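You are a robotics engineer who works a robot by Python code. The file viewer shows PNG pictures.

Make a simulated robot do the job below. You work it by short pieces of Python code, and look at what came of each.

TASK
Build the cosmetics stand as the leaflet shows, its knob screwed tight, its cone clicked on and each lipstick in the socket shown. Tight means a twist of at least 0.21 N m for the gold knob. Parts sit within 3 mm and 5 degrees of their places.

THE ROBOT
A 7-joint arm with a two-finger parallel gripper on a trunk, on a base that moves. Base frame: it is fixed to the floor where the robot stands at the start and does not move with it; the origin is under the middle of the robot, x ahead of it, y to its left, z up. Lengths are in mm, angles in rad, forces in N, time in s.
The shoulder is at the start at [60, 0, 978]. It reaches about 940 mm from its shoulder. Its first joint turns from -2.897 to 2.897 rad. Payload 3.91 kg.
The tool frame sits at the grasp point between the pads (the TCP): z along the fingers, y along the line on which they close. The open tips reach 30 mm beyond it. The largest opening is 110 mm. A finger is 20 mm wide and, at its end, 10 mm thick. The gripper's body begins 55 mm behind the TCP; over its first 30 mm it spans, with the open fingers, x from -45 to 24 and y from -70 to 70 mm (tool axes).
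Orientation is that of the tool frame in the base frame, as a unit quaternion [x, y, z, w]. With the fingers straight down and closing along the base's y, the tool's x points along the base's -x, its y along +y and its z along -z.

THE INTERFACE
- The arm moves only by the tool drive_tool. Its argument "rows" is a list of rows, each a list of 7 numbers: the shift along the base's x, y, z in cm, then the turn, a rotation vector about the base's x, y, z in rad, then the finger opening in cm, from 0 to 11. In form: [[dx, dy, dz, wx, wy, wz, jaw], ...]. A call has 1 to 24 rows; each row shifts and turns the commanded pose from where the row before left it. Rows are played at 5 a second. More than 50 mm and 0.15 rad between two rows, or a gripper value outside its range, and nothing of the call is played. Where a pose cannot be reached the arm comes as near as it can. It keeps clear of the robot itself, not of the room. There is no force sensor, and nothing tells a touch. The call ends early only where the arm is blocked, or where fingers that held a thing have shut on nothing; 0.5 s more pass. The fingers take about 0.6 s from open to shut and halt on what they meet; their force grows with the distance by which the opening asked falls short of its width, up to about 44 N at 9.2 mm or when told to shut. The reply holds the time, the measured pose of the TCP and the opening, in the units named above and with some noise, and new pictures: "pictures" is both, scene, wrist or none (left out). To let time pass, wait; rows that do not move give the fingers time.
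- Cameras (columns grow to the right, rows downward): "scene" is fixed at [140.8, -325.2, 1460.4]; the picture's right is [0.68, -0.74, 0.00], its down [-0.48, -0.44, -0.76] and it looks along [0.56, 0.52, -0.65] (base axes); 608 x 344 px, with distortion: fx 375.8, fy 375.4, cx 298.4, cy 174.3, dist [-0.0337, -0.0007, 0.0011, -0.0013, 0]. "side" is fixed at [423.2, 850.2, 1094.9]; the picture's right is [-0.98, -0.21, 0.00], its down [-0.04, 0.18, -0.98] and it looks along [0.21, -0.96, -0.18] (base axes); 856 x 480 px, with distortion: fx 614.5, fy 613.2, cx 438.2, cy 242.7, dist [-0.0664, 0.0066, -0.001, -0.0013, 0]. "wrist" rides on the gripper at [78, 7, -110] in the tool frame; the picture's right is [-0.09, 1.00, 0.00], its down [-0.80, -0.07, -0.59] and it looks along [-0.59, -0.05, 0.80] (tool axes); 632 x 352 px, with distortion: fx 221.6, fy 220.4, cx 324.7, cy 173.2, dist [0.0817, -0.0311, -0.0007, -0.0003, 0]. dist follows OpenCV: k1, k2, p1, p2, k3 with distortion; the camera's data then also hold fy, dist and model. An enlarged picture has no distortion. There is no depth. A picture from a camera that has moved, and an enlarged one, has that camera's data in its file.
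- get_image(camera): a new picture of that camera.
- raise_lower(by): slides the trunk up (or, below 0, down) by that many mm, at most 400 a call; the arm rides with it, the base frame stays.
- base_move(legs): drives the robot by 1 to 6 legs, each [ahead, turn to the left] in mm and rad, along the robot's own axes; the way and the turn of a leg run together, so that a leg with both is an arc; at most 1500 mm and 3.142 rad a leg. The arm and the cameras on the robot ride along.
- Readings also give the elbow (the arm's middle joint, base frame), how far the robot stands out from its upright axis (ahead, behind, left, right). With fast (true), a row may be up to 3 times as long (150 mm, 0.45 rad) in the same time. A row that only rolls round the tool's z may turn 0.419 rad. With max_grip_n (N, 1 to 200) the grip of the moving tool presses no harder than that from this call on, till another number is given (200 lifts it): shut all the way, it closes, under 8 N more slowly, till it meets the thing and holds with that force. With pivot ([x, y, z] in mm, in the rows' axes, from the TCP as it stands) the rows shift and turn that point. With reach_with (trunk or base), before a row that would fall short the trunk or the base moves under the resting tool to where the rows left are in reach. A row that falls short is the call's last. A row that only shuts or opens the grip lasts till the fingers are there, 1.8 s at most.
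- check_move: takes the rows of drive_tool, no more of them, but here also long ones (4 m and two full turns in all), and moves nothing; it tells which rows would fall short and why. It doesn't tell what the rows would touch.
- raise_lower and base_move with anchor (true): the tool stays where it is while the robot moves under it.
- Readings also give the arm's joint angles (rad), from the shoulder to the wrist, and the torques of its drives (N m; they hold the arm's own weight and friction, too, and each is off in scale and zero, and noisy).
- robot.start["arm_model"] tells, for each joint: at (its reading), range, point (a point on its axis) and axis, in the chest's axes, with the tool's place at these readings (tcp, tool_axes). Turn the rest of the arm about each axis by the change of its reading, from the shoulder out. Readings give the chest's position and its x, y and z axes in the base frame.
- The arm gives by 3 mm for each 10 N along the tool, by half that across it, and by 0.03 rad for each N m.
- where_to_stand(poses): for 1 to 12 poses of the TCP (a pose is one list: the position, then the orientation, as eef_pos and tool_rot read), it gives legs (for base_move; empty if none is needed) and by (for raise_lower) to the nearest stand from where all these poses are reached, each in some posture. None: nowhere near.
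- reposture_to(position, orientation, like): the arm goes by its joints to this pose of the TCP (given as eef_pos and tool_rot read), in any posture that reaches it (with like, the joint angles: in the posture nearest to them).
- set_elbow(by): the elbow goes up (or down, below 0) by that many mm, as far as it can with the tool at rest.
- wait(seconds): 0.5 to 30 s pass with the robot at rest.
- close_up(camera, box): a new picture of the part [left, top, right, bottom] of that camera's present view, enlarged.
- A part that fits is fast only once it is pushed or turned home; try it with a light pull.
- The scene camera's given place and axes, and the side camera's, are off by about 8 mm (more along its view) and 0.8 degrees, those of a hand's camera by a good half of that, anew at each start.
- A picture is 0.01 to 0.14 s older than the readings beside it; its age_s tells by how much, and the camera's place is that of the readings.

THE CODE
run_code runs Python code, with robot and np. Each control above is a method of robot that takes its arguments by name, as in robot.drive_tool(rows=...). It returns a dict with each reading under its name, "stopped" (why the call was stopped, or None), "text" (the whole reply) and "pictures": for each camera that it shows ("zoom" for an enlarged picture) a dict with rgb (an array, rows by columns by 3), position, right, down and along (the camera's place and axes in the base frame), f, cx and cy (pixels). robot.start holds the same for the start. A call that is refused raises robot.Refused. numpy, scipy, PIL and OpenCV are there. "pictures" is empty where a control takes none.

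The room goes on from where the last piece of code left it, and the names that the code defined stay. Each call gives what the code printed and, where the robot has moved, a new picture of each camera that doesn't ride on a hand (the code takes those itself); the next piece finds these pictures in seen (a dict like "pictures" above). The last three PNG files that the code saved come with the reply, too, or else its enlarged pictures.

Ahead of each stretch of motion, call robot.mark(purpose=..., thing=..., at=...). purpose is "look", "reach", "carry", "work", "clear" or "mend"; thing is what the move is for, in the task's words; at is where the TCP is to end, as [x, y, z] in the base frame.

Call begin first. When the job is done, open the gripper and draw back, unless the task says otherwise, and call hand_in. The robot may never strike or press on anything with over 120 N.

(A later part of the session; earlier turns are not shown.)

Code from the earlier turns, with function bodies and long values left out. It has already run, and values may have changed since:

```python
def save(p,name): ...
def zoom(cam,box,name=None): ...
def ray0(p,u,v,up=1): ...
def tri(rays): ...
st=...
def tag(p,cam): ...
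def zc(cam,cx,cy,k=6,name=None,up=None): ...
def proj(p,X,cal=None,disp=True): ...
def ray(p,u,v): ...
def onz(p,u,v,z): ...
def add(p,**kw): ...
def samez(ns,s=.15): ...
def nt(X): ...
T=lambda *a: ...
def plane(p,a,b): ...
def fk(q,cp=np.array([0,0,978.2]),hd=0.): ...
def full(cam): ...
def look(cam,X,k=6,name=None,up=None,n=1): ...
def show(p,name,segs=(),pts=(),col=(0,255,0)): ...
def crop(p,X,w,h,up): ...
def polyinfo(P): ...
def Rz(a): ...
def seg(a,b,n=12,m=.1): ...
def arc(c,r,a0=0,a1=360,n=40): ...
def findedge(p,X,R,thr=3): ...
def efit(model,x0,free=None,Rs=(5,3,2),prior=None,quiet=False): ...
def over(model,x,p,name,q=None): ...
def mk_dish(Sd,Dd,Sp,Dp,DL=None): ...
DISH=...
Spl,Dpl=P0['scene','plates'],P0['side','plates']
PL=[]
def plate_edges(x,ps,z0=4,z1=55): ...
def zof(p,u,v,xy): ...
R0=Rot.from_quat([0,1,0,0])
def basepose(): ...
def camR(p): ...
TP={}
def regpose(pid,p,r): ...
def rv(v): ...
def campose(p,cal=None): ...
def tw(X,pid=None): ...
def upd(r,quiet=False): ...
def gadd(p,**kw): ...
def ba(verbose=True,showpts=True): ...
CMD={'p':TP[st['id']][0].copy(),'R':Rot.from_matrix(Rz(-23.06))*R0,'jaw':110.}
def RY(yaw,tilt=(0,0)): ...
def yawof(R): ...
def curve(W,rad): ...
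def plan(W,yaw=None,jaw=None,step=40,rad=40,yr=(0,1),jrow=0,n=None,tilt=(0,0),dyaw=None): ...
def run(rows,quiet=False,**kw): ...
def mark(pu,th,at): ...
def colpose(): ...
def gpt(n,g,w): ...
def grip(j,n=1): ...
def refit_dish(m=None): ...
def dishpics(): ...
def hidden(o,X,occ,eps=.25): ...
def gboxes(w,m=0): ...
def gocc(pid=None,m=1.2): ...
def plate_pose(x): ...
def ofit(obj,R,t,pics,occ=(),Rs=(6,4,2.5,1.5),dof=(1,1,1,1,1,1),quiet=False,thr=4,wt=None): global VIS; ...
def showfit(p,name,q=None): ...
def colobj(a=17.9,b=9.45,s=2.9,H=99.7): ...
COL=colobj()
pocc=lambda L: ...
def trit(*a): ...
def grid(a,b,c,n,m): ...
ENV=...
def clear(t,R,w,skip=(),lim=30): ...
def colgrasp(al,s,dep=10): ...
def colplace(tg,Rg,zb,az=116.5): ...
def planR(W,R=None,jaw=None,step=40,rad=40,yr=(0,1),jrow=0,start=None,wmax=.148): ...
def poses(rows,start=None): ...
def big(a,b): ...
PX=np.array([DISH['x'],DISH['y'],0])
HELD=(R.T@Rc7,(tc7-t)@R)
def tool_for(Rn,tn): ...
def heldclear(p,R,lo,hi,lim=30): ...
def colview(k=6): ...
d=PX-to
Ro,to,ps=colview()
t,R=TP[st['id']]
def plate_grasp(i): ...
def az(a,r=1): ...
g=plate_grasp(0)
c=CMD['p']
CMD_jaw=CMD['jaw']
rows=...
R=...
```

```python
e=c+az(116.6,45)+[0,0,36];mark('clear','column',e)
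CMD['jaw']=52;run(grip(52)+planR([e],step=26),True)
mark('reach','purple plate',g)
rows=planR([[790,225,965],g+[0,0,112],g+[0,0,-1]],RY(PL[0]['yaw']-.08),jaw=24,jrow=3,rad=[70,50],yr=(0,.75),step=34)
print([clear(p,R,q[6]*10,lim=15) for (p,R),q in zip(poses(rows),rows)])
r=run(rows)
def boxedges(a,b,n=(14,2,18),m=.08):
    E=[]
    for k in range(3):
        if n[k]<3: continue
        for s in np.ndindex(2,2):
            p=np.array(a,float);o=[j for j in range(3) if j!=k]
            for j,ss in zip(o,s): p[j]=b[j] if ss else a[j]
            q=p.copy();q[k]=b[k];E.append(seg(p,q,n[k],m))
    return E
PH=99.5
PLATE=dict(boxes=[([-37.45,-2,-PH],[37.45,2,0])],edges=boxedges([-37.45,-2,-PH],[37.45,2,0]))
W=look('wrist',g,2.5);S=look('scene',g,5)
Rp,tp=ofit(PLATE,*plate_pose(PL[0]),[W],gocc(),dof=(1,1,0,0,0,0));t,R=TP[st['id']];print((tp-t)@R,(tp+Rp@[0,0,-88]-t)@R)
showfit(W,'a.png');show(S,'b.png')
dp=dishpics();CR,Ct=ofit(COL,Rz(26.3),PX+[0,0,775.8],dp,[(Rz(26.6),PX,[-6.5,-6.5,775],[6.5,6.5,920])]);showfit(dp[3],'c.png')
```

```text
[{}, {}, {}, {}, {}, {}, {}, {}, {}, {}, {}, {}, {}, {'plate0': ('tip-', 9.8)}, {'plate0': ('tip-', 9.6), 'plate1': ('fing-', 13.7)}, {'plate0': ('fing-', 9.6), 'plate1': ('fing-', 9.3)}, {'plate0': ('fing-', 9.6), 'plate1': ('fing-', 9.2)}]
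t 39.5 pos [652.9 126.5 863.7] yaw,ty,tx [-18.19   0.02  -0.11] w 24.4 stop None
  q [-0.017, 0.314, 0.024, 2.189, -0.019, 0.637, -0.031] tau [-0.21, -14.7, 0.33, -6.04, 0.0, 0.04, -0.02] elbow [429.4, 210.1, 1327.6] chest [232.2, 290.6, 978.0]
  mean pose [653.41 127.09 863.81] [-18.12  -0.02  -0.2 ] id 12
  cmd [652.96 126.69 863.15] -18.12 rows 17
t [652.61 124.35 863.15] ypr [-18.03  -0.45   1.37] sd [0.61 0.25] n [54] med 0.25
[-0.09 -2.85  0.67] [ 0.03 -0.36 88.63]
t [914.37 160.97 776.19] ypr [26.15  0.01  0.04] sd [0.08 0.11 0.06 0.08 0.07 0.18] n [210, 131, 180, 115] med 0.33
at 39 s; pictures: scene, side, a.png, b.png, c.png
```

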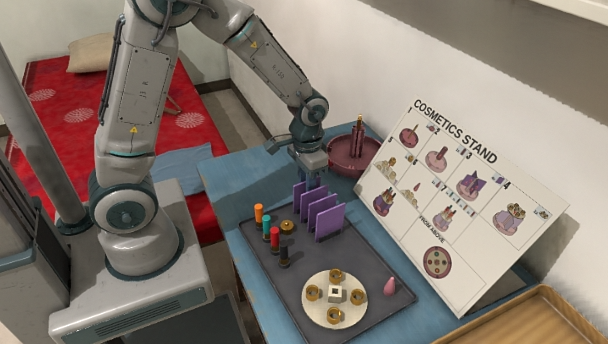

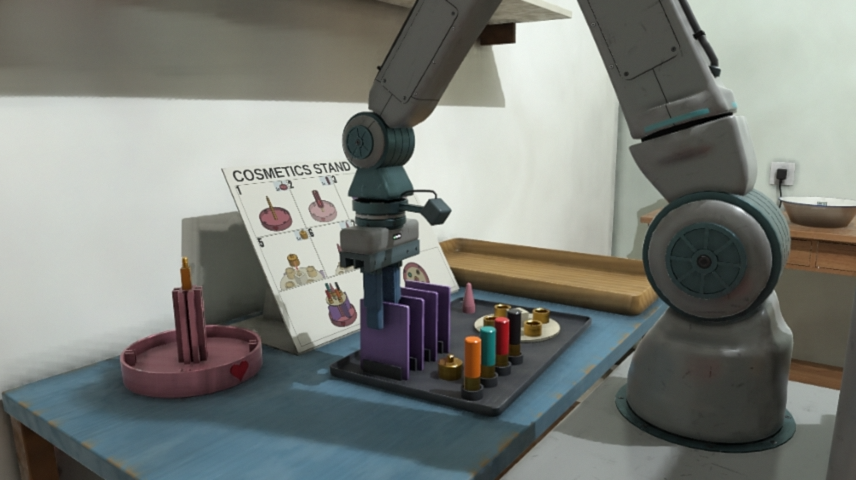

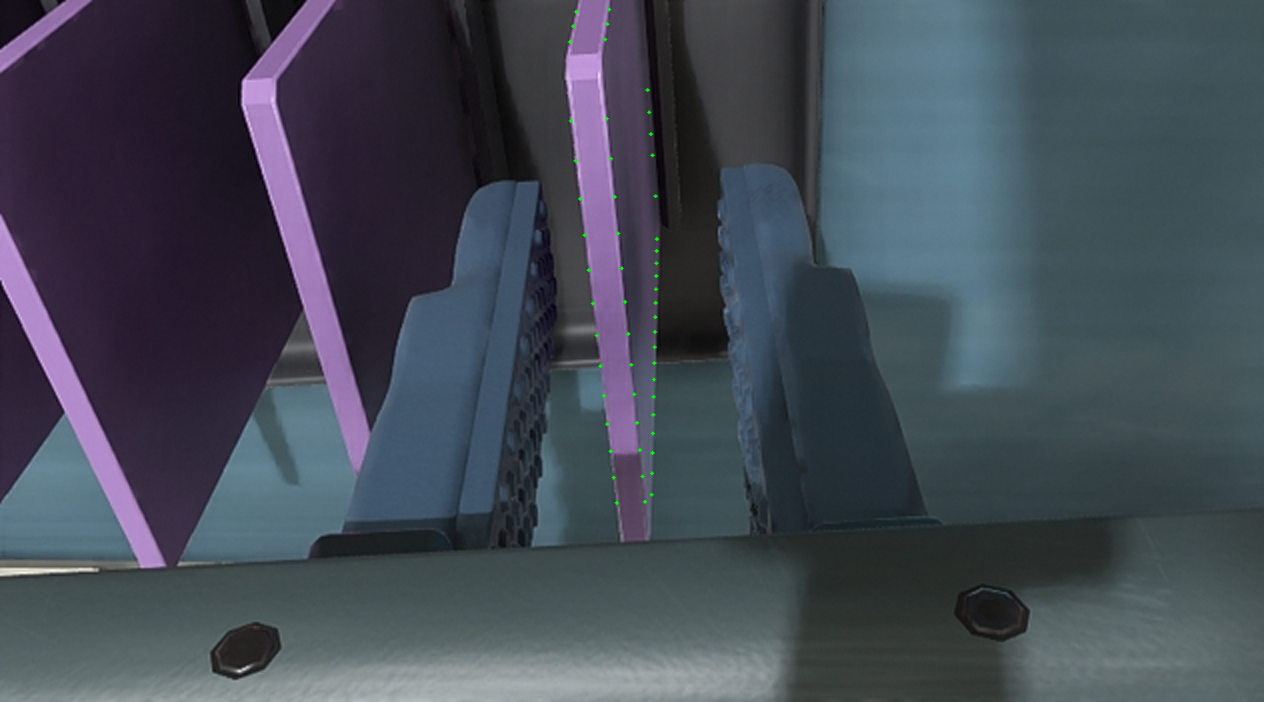

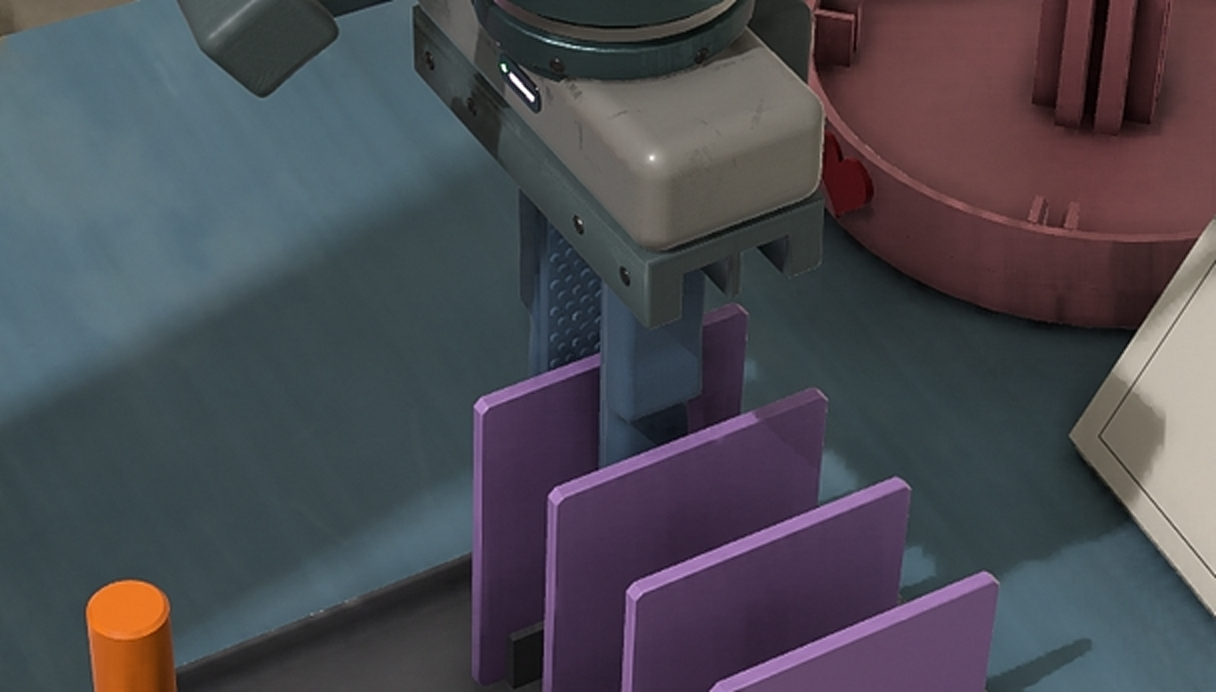

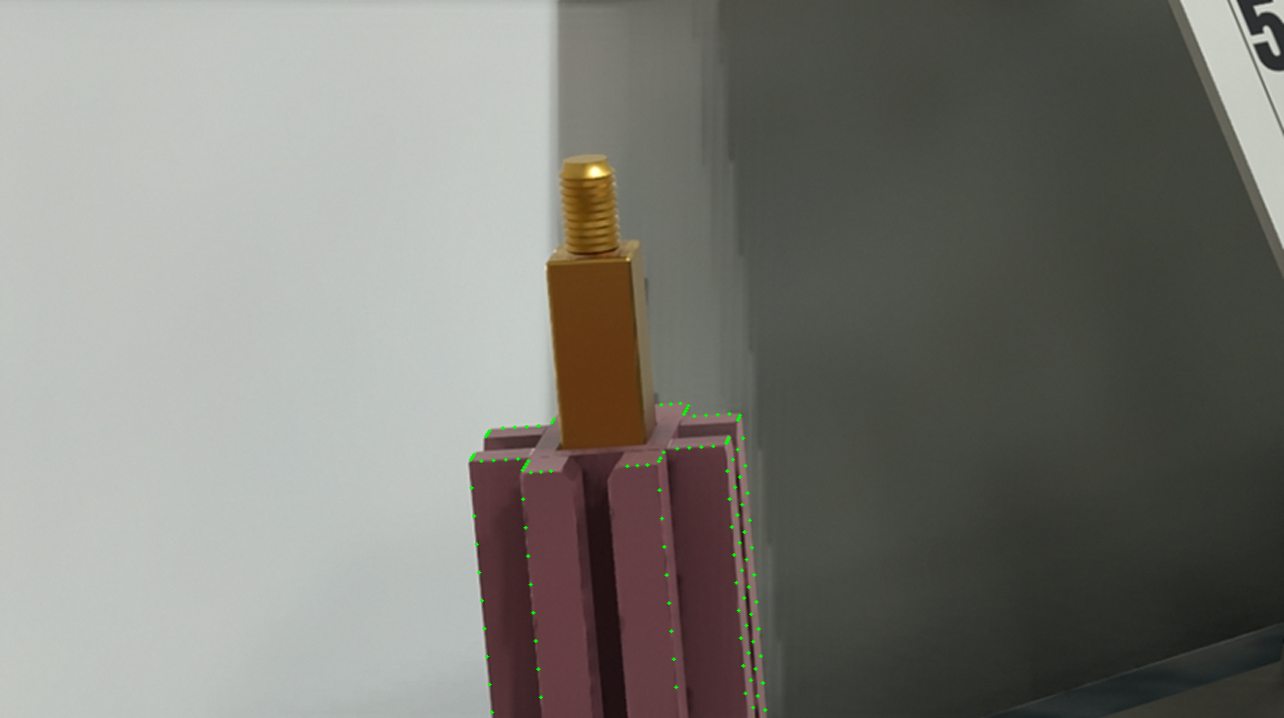

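```python
gadd(S,s1=(626,276),s2=(578,224),s3=(472,104),s4=(430,60))
YD=26.5;RP=48.2;PC=(PX+np.r_[Ct[:2],0])/2;ZF=775.9
SLOT={'A':(YD,YD),'D':(YD-90,YD-90),'B':(YD+90,YD-90),'C':(YD+180,YD)}
def slotpos(k): return PC+az(SLOT[k][0],RP)
r=run(grip(0))
HELD=(R0.as_matrix().T,np.array([0,0,.6]));del ENV['plate0']
def report(rows,lo,hi,lim=22):
    for i,((p,R),q) in enumerate(zip(poses(rows),rows)):
        a,b=clear(p,R,max(q[6]*10,st['w']),lim=lim),heldclear(p,R,lo,hi,lim) if lo is not None else {}
        if a or b: print(i,p,a,b)
    print(len(rows),robot.check_move(rows=rows[:24])['text'])
c=CMD['p'];s=slotpos('A')
rows=planR([[c[0],c[1],995],PC+az(YD+90,36)+az(YD,-70)+[0,0,1004],s+az(YD+90,32)+az(YD,8)+[0,0,1002],s+az(YD,5)+[0,0,998],s+[0,0,982]],RY(YD),rad=[80,60,22,12],yr=(.25,.6),step=32)
report(rows,[-37.5,-2,-100],[37.5,2,0])
W=look('wrist',tw([0,0,30]),2.2);t,R=TP[st['id']];Rp,tp=ofit(PLATE,R@HELD[0],t+R@HELD[1],[W,look('side',tw([0,0,40]),5)],gocc());print((tp-t)@R);showfit(W,'a.png')
```

```text
t 40.0 pos [653.9 126.4 865. ] yaw,ty,tx [-18.19   0.02  -0.11] w 3.1 stop None
  q [-0.017, 0.312, 0.024, 2.189, -0.019, 0.639, -0.031] tau [0.13, -13.75, 0.47, -6.29, 0.05, 0.0, -0.08] elbow [429.4, 210.1, 1327.6] chest [232.1, 290.7, 978.0]
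  mean pose [653.63 126.45 865.27] [-18.16   0.04  -0.17] id 13
  cmd [652.96 126.69 863.15] -18.12 rows 1
0 [652.96 126.69 865.28] {'plate1': ('fing-', 19.8)} {}
1 [652.96 126.69 873.93] {'plate1': ('fing-', 21.2)} {}
16 [957.08 197.17 999.68] {} {'post': 21.0}
17 [959.96 184.61 992.18] {'wall': ('wrist', 20.2)} {'post': 14.7, 'column': 16.2}
18 [958.05 182.62 984.04] {'wall': ('wrist', 20.9)} {'post': 12.1, 'column': 8.6}
19 [957.48 182.33 982.  ] {'wall': ('wrist', 21.3)} {'post': 11.5, 'column': 6.7}
20 every row is in reach
t [653.43 126.53 864.5 ] ypr [-17.94   0.07  -0.14] sd [0.14 0.17 0.16 0.14 0.15 0.14] n [55, 60] med 0.12
[0.21 0.02 0.77]
at 40 s; pictures: scene, side, a.png
```

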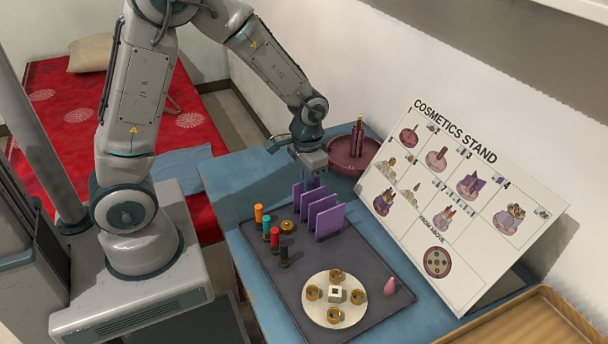

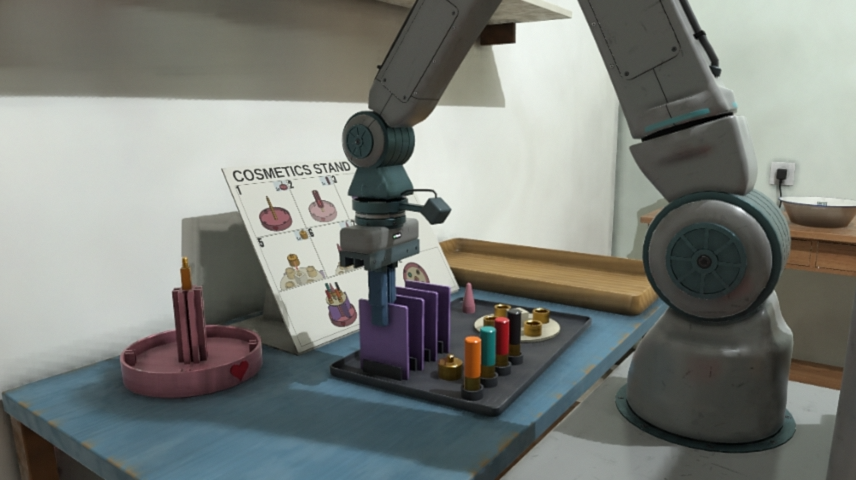

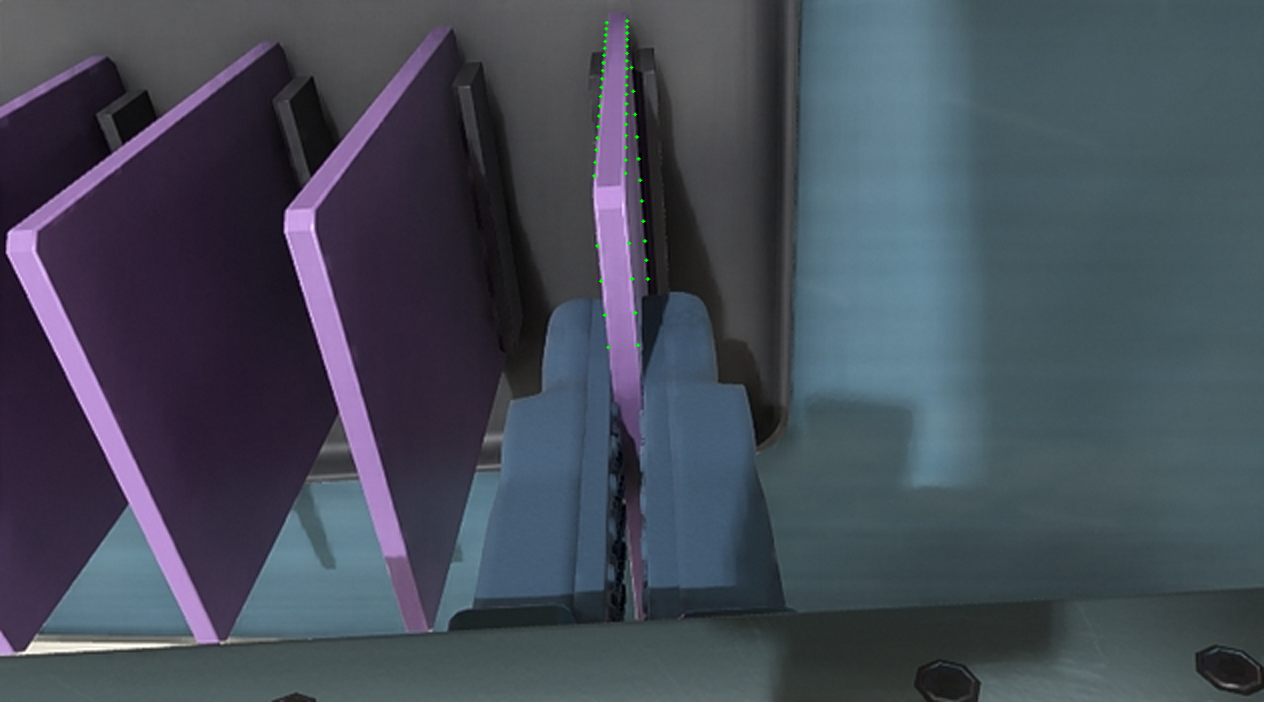

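```python
CMD['p']=CMD['p']+[.4,0,1.9]
c=CMD['p']
rows=planR([[c[0],c[1],995],PC+az(YD+90,36)+az(YD,-70)+[0,0,1004],s+az(YD+90,32)+az(YD,8)+[0,0,1002],s+az(YD,5)+[0,0,998],s+[0,0,982]],RY(YD-.1),rad=[80,60,22,12],yr=(.25,.6),step=30)+grip(0)
mark('carry','purple plate',s+[0,0,876]);r=run(rows)
PLACED={}
def standocc():
    o=[(CR,Ct,np.array(a)-.6,np.array(b)+.6) for a,b in COL['boxes']]+[(Rz(YD),PX,[-6.8,-6.8,775],[6.8,6.8,920])]
    return o+[(R,t,[-38.2,-2.8,-100],[38.2,2.8,.8]) for R,t in PLACED.values()]
def plateview(k,names='abc',zc_=45,wrist=True):
    t,R=TP[st['id']];Ro,to=R@HELD[0],t+R@HELD[1]
    ps=[look('scene',to-[0,0,zc_+10],5.5,n=2),look('side',to-[0,0,zc_+10],4.6,n=2),look('wrist',to-[0,0,50],2)]
    oc=gocc()+standocc()
    Ro,to=ofit(PLATE,Ro,to,ps[:2],oc+[(R,t,[62,-12,-148],[108,28,-100])])
    Q=Rz(SLOT[k][0]);sg=np.sign(Ro[:,0]@Q[:,0])
    for n_,L in(('in-bot',[-37.45,0,-PH]),('out-bot',[37.45,0,-PH]),('in-top',[-37.45,0,0]),('out-top',[37.45,0,0])): print('  ',n_,(to+Ro@(np.array(L)*[sg,1,1])-PC)@Q)
    print('   in tool',(to-t)@R)
    for p,n_ in zip(ps,names): showfit(p,n_+'.png')
    return Ro,to,ps
Ro,to,ps=plateview('A')
```

```text
t 44.3 pos [958.4 181.3 981.8] yaw,ty,tx [26.13  0.11 -0.03] w 3.1 stop None
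  q [-0.215, 0.925, 0.175, 0.731, -0.14, 1.494, -0.529] tau [-0.65, -26.6, 1.03, -8.65, -0.02, -0.04, -0.02] elbow [608.9, 214.1, 1177.3] chest [232.3, 290.7, 978.0]
  mean pose [958.76 182.44 981.79] [26.13  0.11 -0.  ] id 14
  cmd [957.48 182.33 982.  ] 26.4 rows 21
t [958.15 182.27 980.71] ypr [26.44 -0.02 -0.22] sd [0.2  0.24 0.11 0.21 0.2  0.3 ] n [47, 71] med 0.2
   in-bot [ 11.19  -0.67 881.26]
   out-bot [ 86.09  -0.75 881.16]
   in-top [ 11.32  -0.31 980.76]
   out-top [ 86.22  -0.4  980.66]
   in tool [0.61 0.12 1.08]
at 44 s; pictures: scene, side, a.png, b.png, c.png
```

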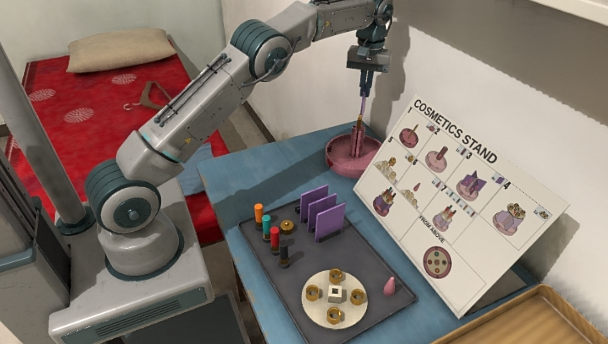

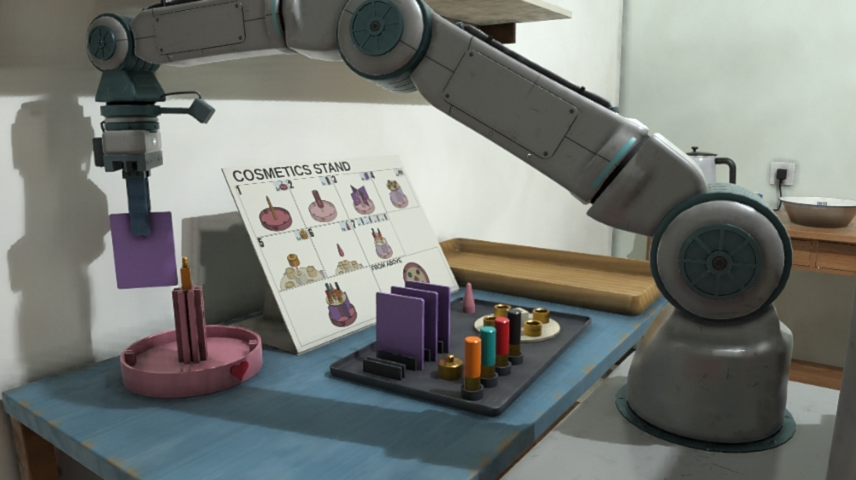

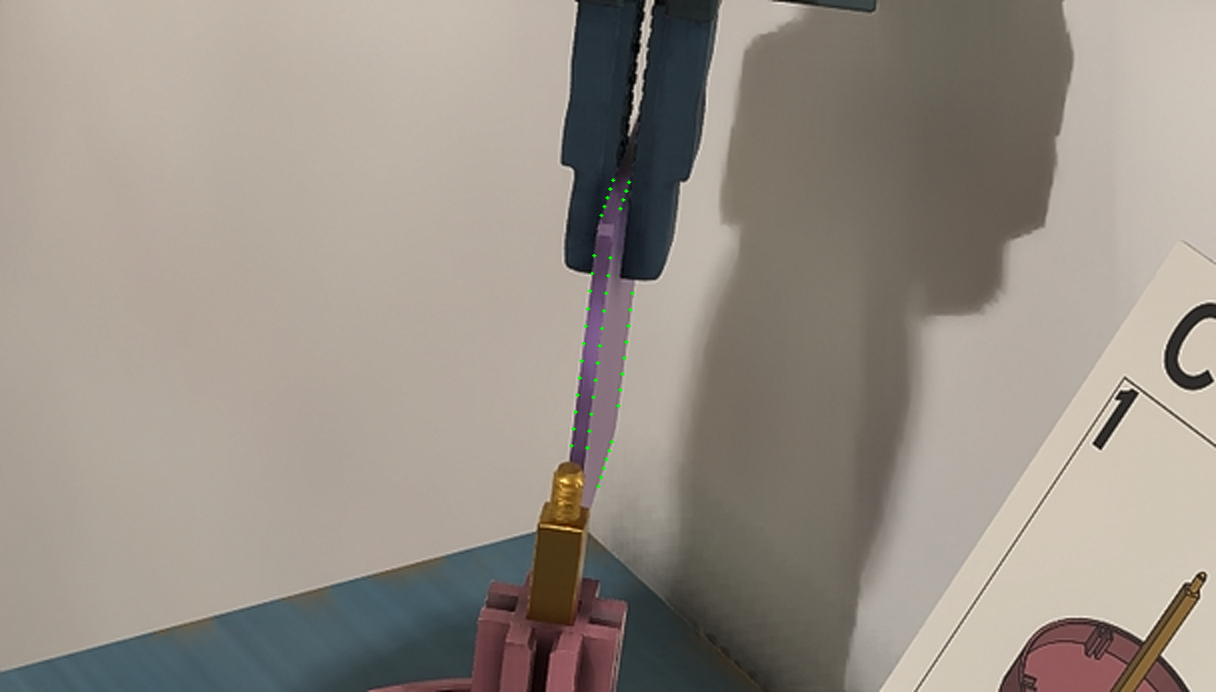

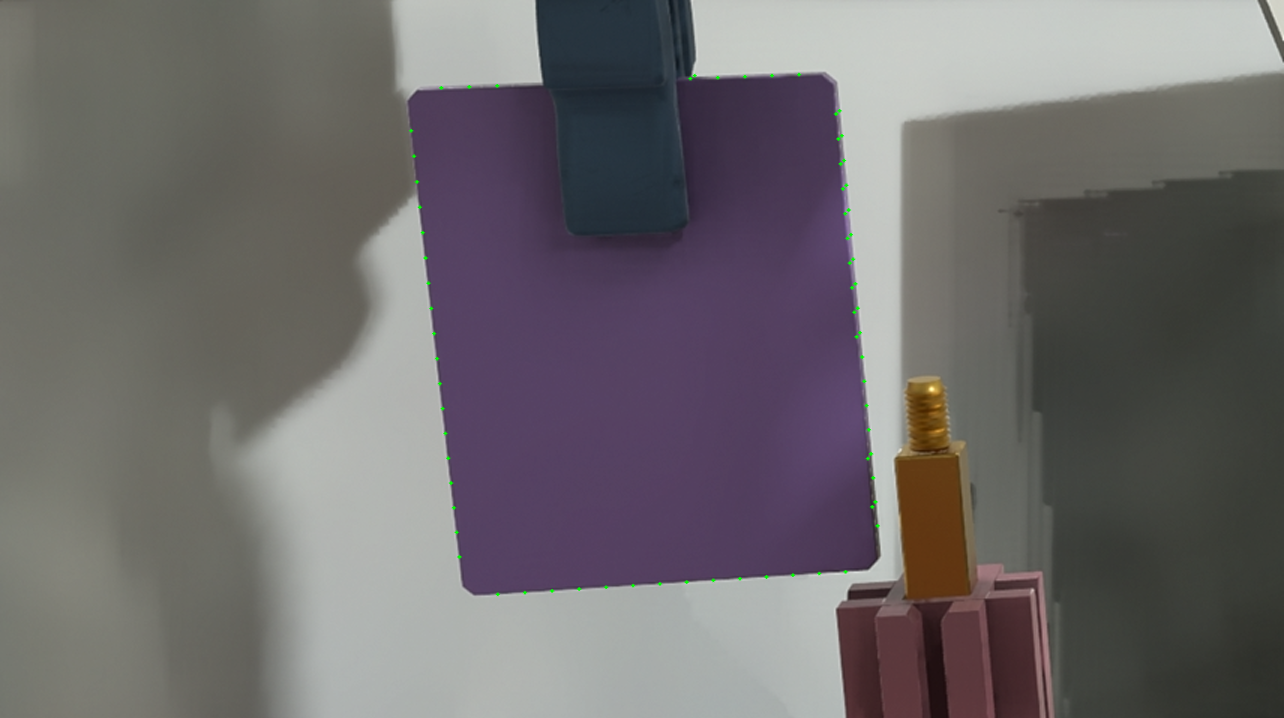

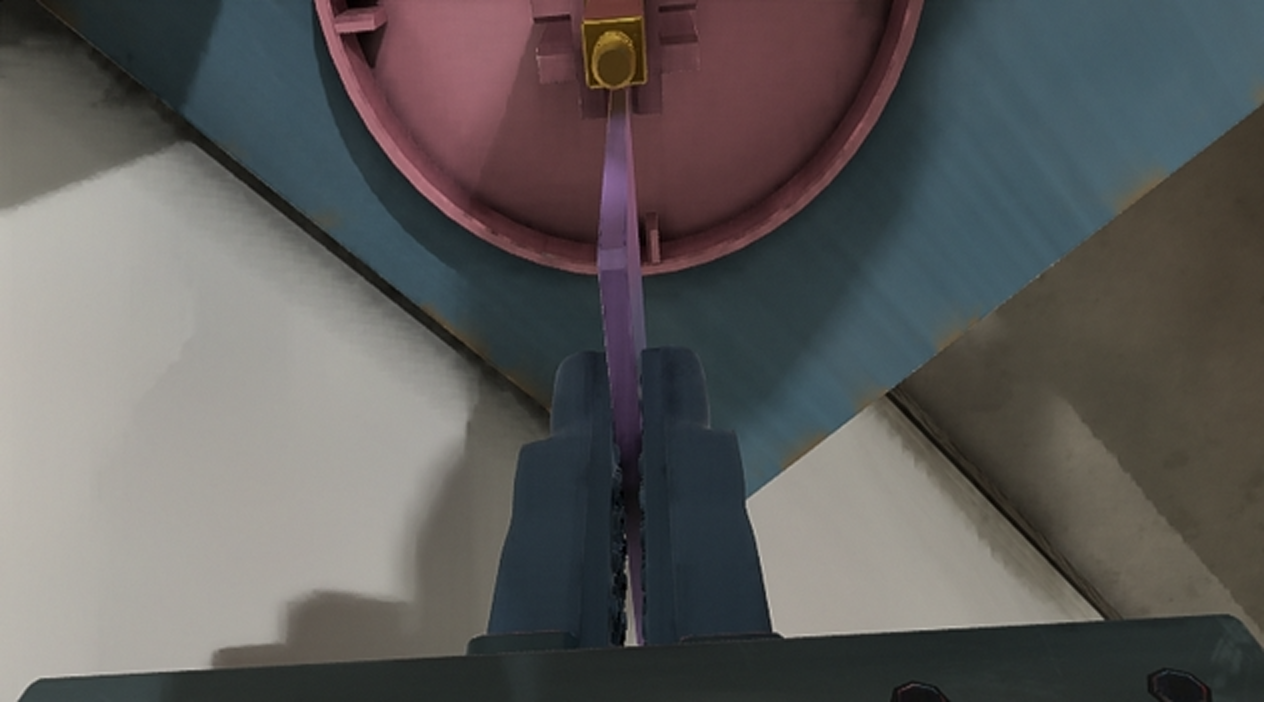

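```python
def plate_corr(k,Ro,to):
    d=slotpos(k)-(to+Ro@[0,0,-PH*.8]);d[2]=0;return d
d=plate_corr('A',Ro,to);print(d)
r=run(planR([CMD['p']+d+[0,0,-4],CMD['p']+d+[0,0,-(to[2]-PH-799)]],step=13,rad=3))
Ro,to,ps=plateview('A','ab')
```

```text
[-0.71  0.36  0.  ]
t 46.4 pos [956.7 182.  899.6] yaw,ty,tx [26.24  0.   -0.  ] w 3.1 stop None
  q [-0.202, 0.949, 0.169, 0.92, -0.143, 1.283, -0.517] tau [-0.07, -26.33, 1.06, -8.09, 0.0, -0.03, -0.07] elbow [612.6, 208.1, 1167.5] chest [232.2, 290.7, 978.0]
  mean pose [957.24 182.41 899.9 ] [26.2   0.03 -0.01] id 15
  cmd [956.78 182.7  899.79] 26.4 rows 9
t [956.72 182.07 898.65] ypr [26.97 -0.4  -0.63] sd [1.58 2.02 0.6  0.45 0.3  0.64] n [50] med 0.08
   in-bot [ 10.08  -1.5  799.11]
   out-bot [ 84.98  -0.88 799.2 ]
   in-top [  9.95  -0.21 898.6 ]
   out-top [ 84.84   0.41 898.69]
   in tool [ 0.62 -0.08  1.26]
at 46 s; pictures: scene, side, a.png, b.png
```

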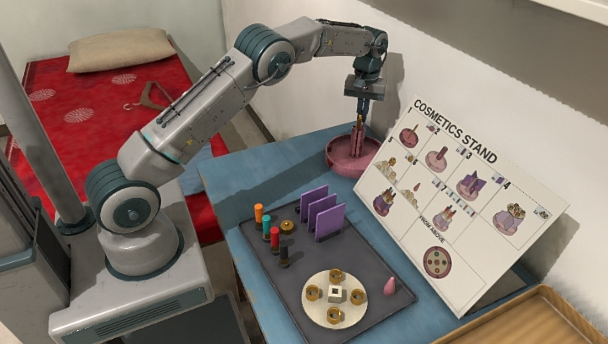

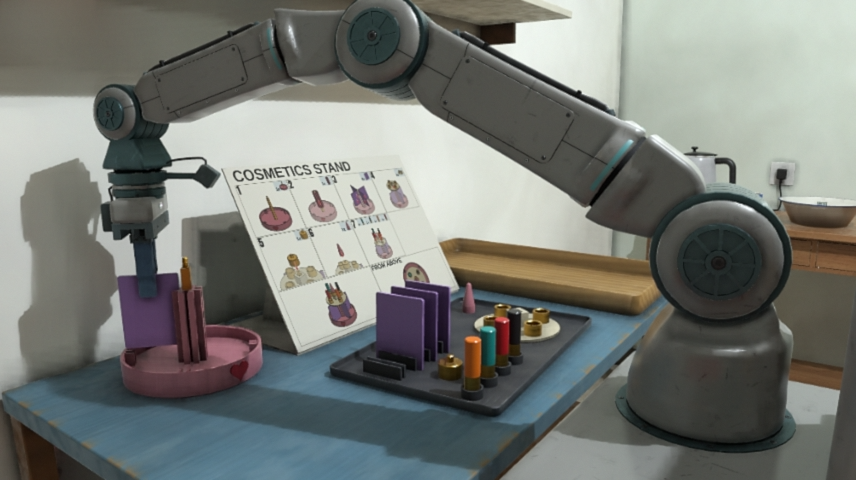

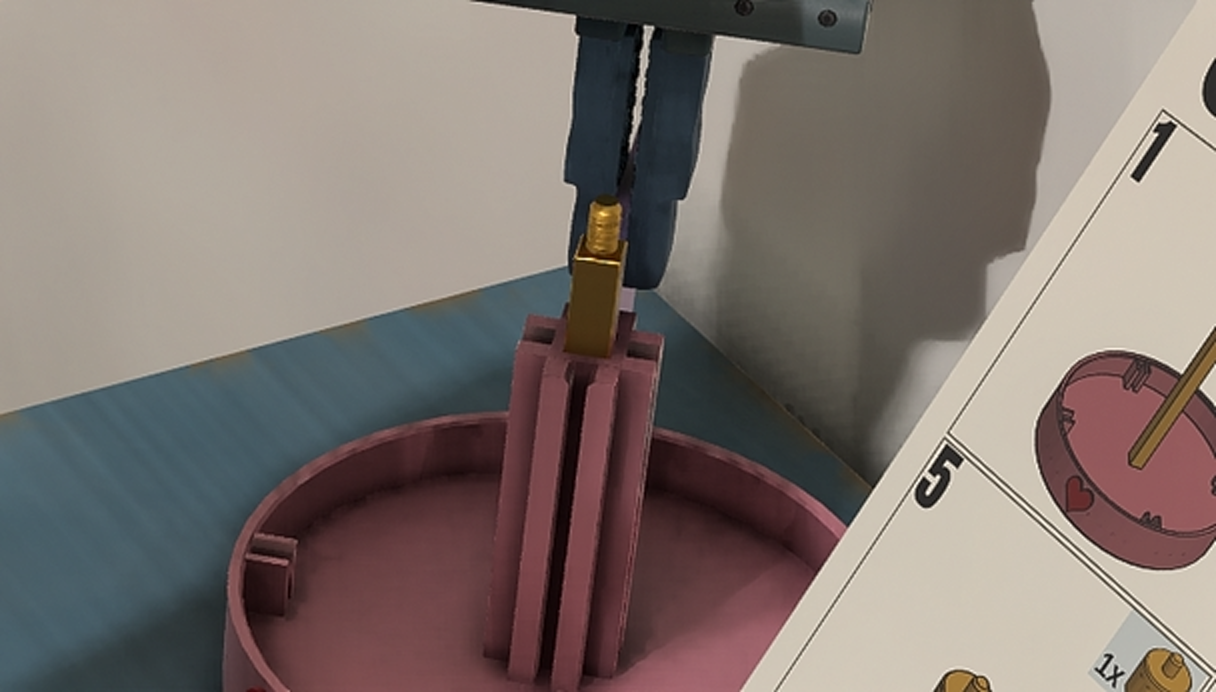

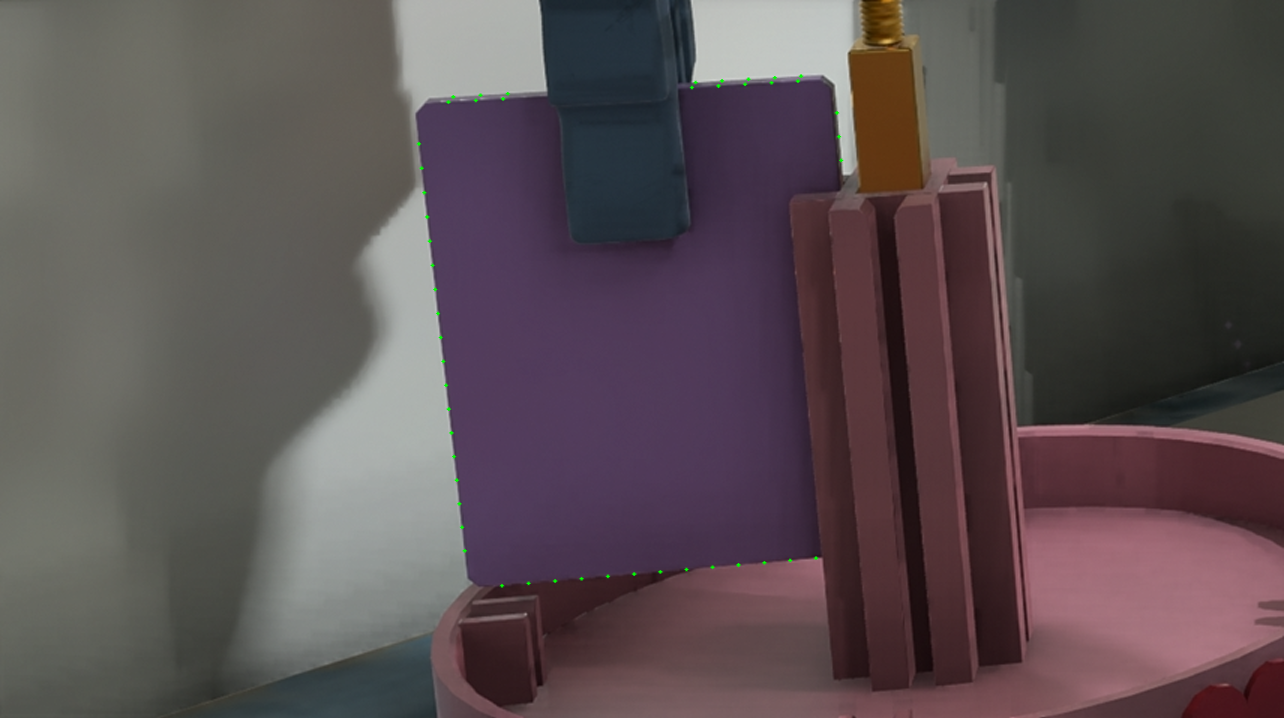

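```python
gadd(ps[0],s2=(744,7),s1=(828,19))
r=run(planR([CMD['p']+az(YD,.4)+[0,0,-23.2]],step=8))
Ro,to,ps=plateview('A','abc')
```

```text
t 47.4 pos [956.8 182.6 877.4] yaw,ty,tx [26.24  0.   -0.  ] w 3.1 stop None
  q [-0.202, 0.969, 0.168, 0.949, -0.145, 1.234, -0.513] tau [0.12, -24.02, 1.28, -7.53, 0.11, -0.24, -0.07] elbow [617.7, 205.2, 1163.2] chest [231.9, 290.7, 978.1]
  mean pose [956.52 183.37 877.3 ] [26.19  0.07 -0.03] id 16
  cmd [957.13 182.88 876.59] 26.4 rows 4
t [956.42 183.43 876.57] ypr [25.19  0.68  0.48] sd [12.51 13.8   4.77  2.64  2.32  3.36] n [37] med 0.07
   in-bot [  9.62   3.58 777.35]
   out-bot [ 84.5    1.88 776.82]
   in-top [ 10.29   2.31 876.84]
   out-top [ 85.17   0.6  876.31]
   in tool [0.07 0.1  0.73]
at 47 s; pictures: scene, side, a.png, b.png, c.png
```

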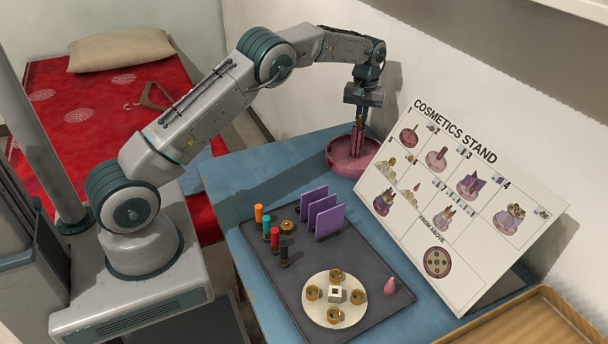

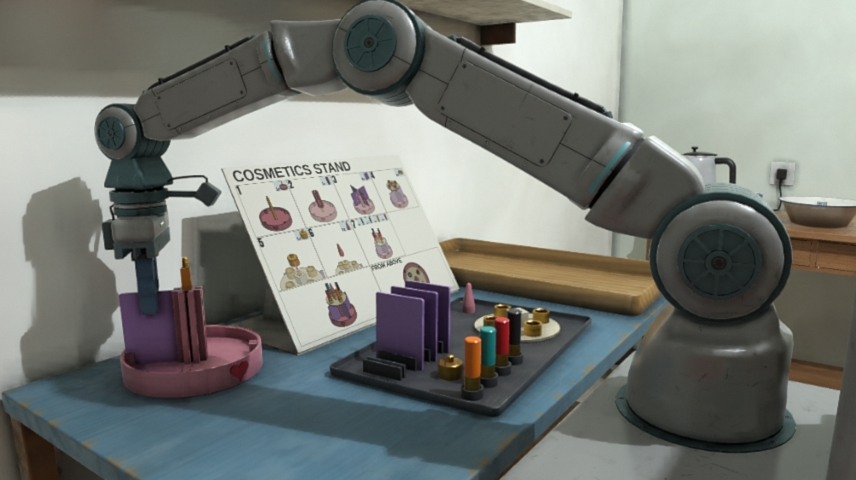

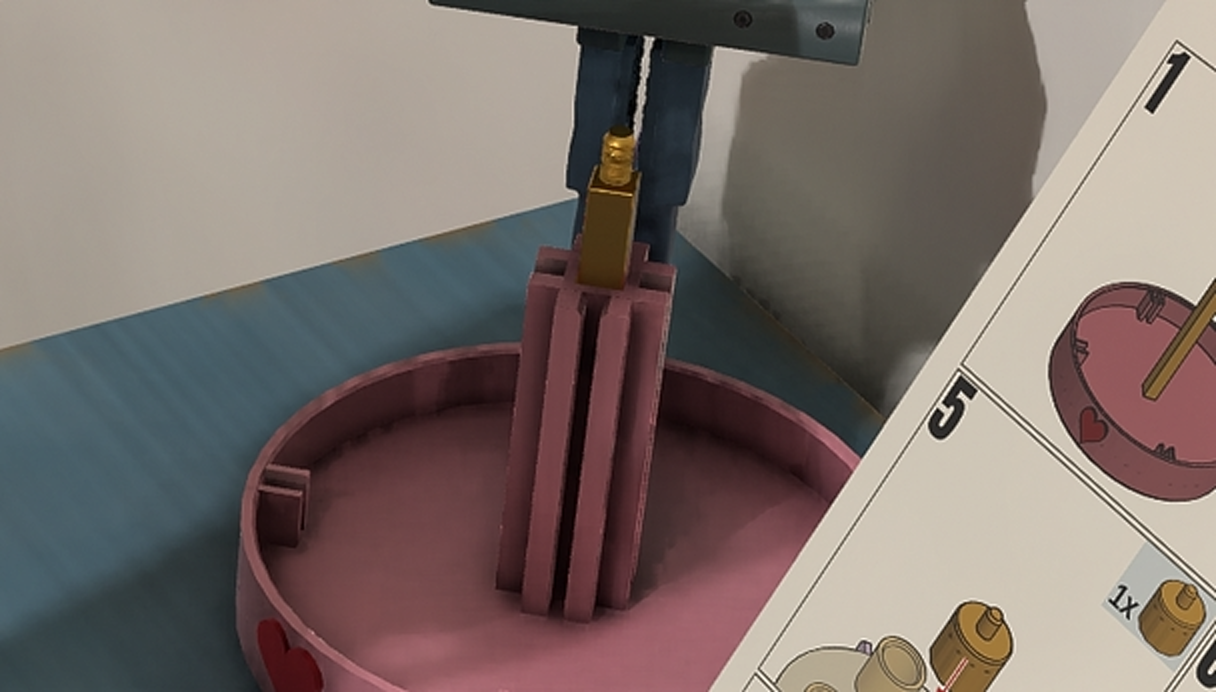

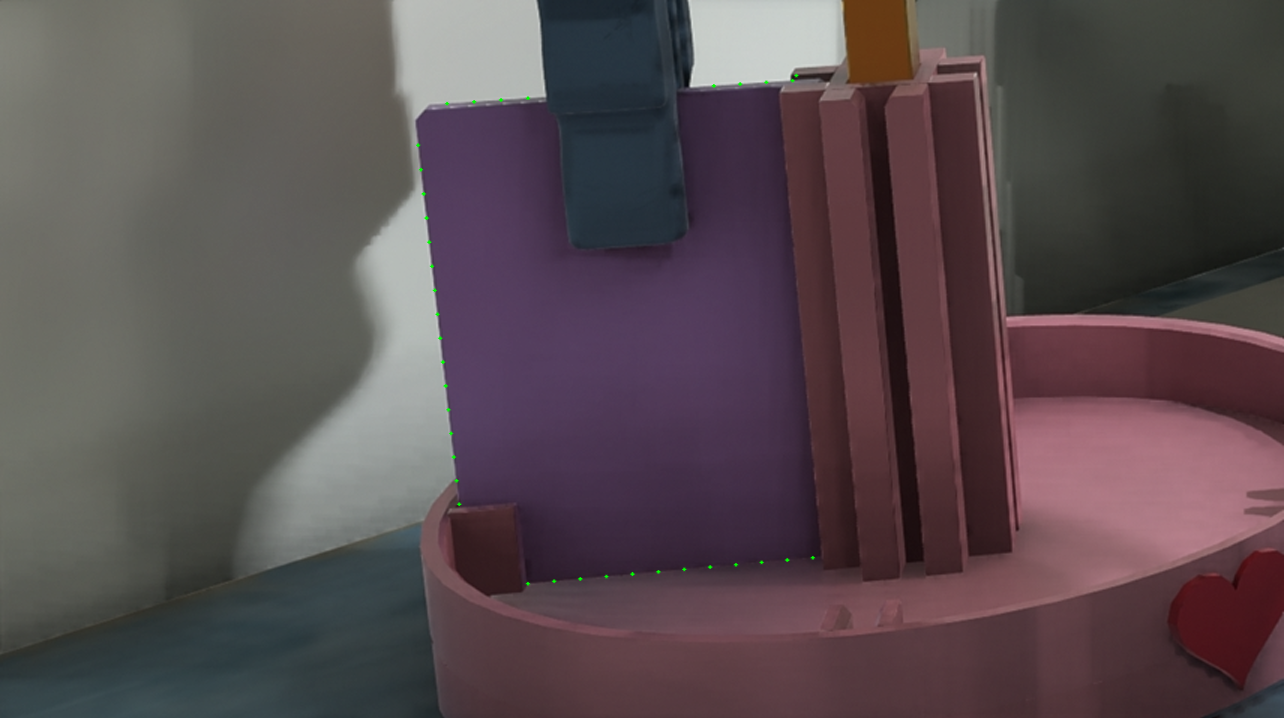

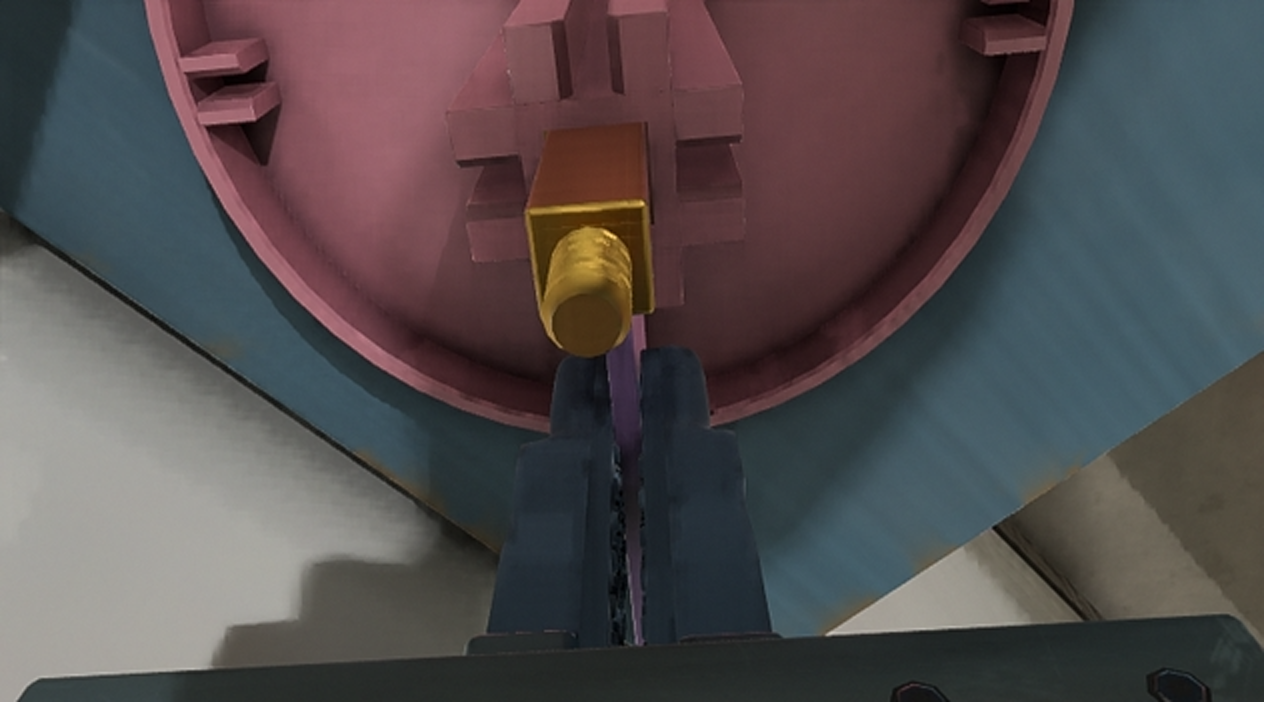

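```python
def release(thing,jaw,up,step=24):
    e=CMD['p']+[0,0,up];mark('clear',thing,e);CMD['jaw']=jaw;run(grip(jaw)+planR([e],step=step),True)
def reach_plate(i):
    g=plate_grasp(i);c=CMD['p'];mark('reach','purple plate',g)
    rows=planR([[c[0],c[1],978],[g[0],g[1],972],g],RY(PL[i]['yaw']),rad=[42,50],yr=(.12,.72),step=36)
    cl=[clear(p,R,24,lim=15) for p,R in poses(rows)];print([x for x in cl if x])
    assert all(v[1]>6 for x in cl for v in x.values())
    run(rows)
    W=look('wrist',g,2.5);Rp,tp=ofit(PLATE,*plate_pose(PL[i]),[W],gocc(),dof=(1,1,0,0,0,0));t,R=TP[st['id']];print((tp-t)@R,(tp+Rp@[0,0,-88]-t)@R);showfit(W,'a.png')
PLACED['A']=(Rz(YD),slotpos('A')+[0,0,875.5])
def envplate(k):
    R,t=PLACED[k];ENV['placed'+k]=grid([-37.5,0,0],[37.5,0,0],[-37.5,0,-99],30,30)@R.T+t
envplate('A')
release('purple plate',24,42);reach_plate(1)
def checkdish():
    dp=dishpics();R,t=ofit(COL,CR,Ct,dp,standocc()[5:]+gocc(),Rs=(3,2,1.5))
    m=mk_dish(*dp);efit(lambda x:m(x)[:10]+m(x)[20:24]+m(x)[28:30],DISH,free=['x','y','yaw'],Rs=(3,2,1.5));return R,t,dp
CR,Ct,dp=checkdish();look('side',PX+[0,0,835],3.5,'b.png');
```

```text
[{'plate1': ('tip-', 10.3)}, {'plate1': ('tip-', 9.2)}, {'plate1': ('tip-', 9.2), 'plate2': ('fing-', 9.8)}, {'plate1': ('fing-', 9.2), 'plate2': ('fing-', 9.7)}]
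t 52.7 pos [641.4  94.1 864.1] yaw,ty,tx [-17.95  -0.08  -0.24] w 24.0 stop None
  q [0.031, 0.319, -0.023, 2.182, 0.007, 0.639, -0.147] tau [0.43, -14.55, 0.05, -6.04, -0.01, -0.09, -0.11] elbow [427.8, 201.5, 1329.8] chest [232.0, 290.7, 978.0]
  mean pose [641.38  94.26 864.25] [-18.03  -0.    -0.21] id 18
  cmd [641.97  92.84 864.2 ] -17.96 rows 18
t [641.04  90.64 863.2 ] ypr [-17.95  -0.54   1.66] sd [0.54 0.22] n [58] med 0.12
[-0.8  -3.54  1.07] [-0.69 -0.56 89.01]
t [914.16 161.   776.21] ypr [26.54 -0.03 -0.09] sd [0.09 0.12 0.06 0.09 0.08 0.19] n [185, 134, 163, 111] med 0.33
x=914.60(0.07) y=160.17(0.08) yaw=26.63(0.10) | n 288 med 0.33
at 53 s; pictures: scene, side, a.png, b.png
```

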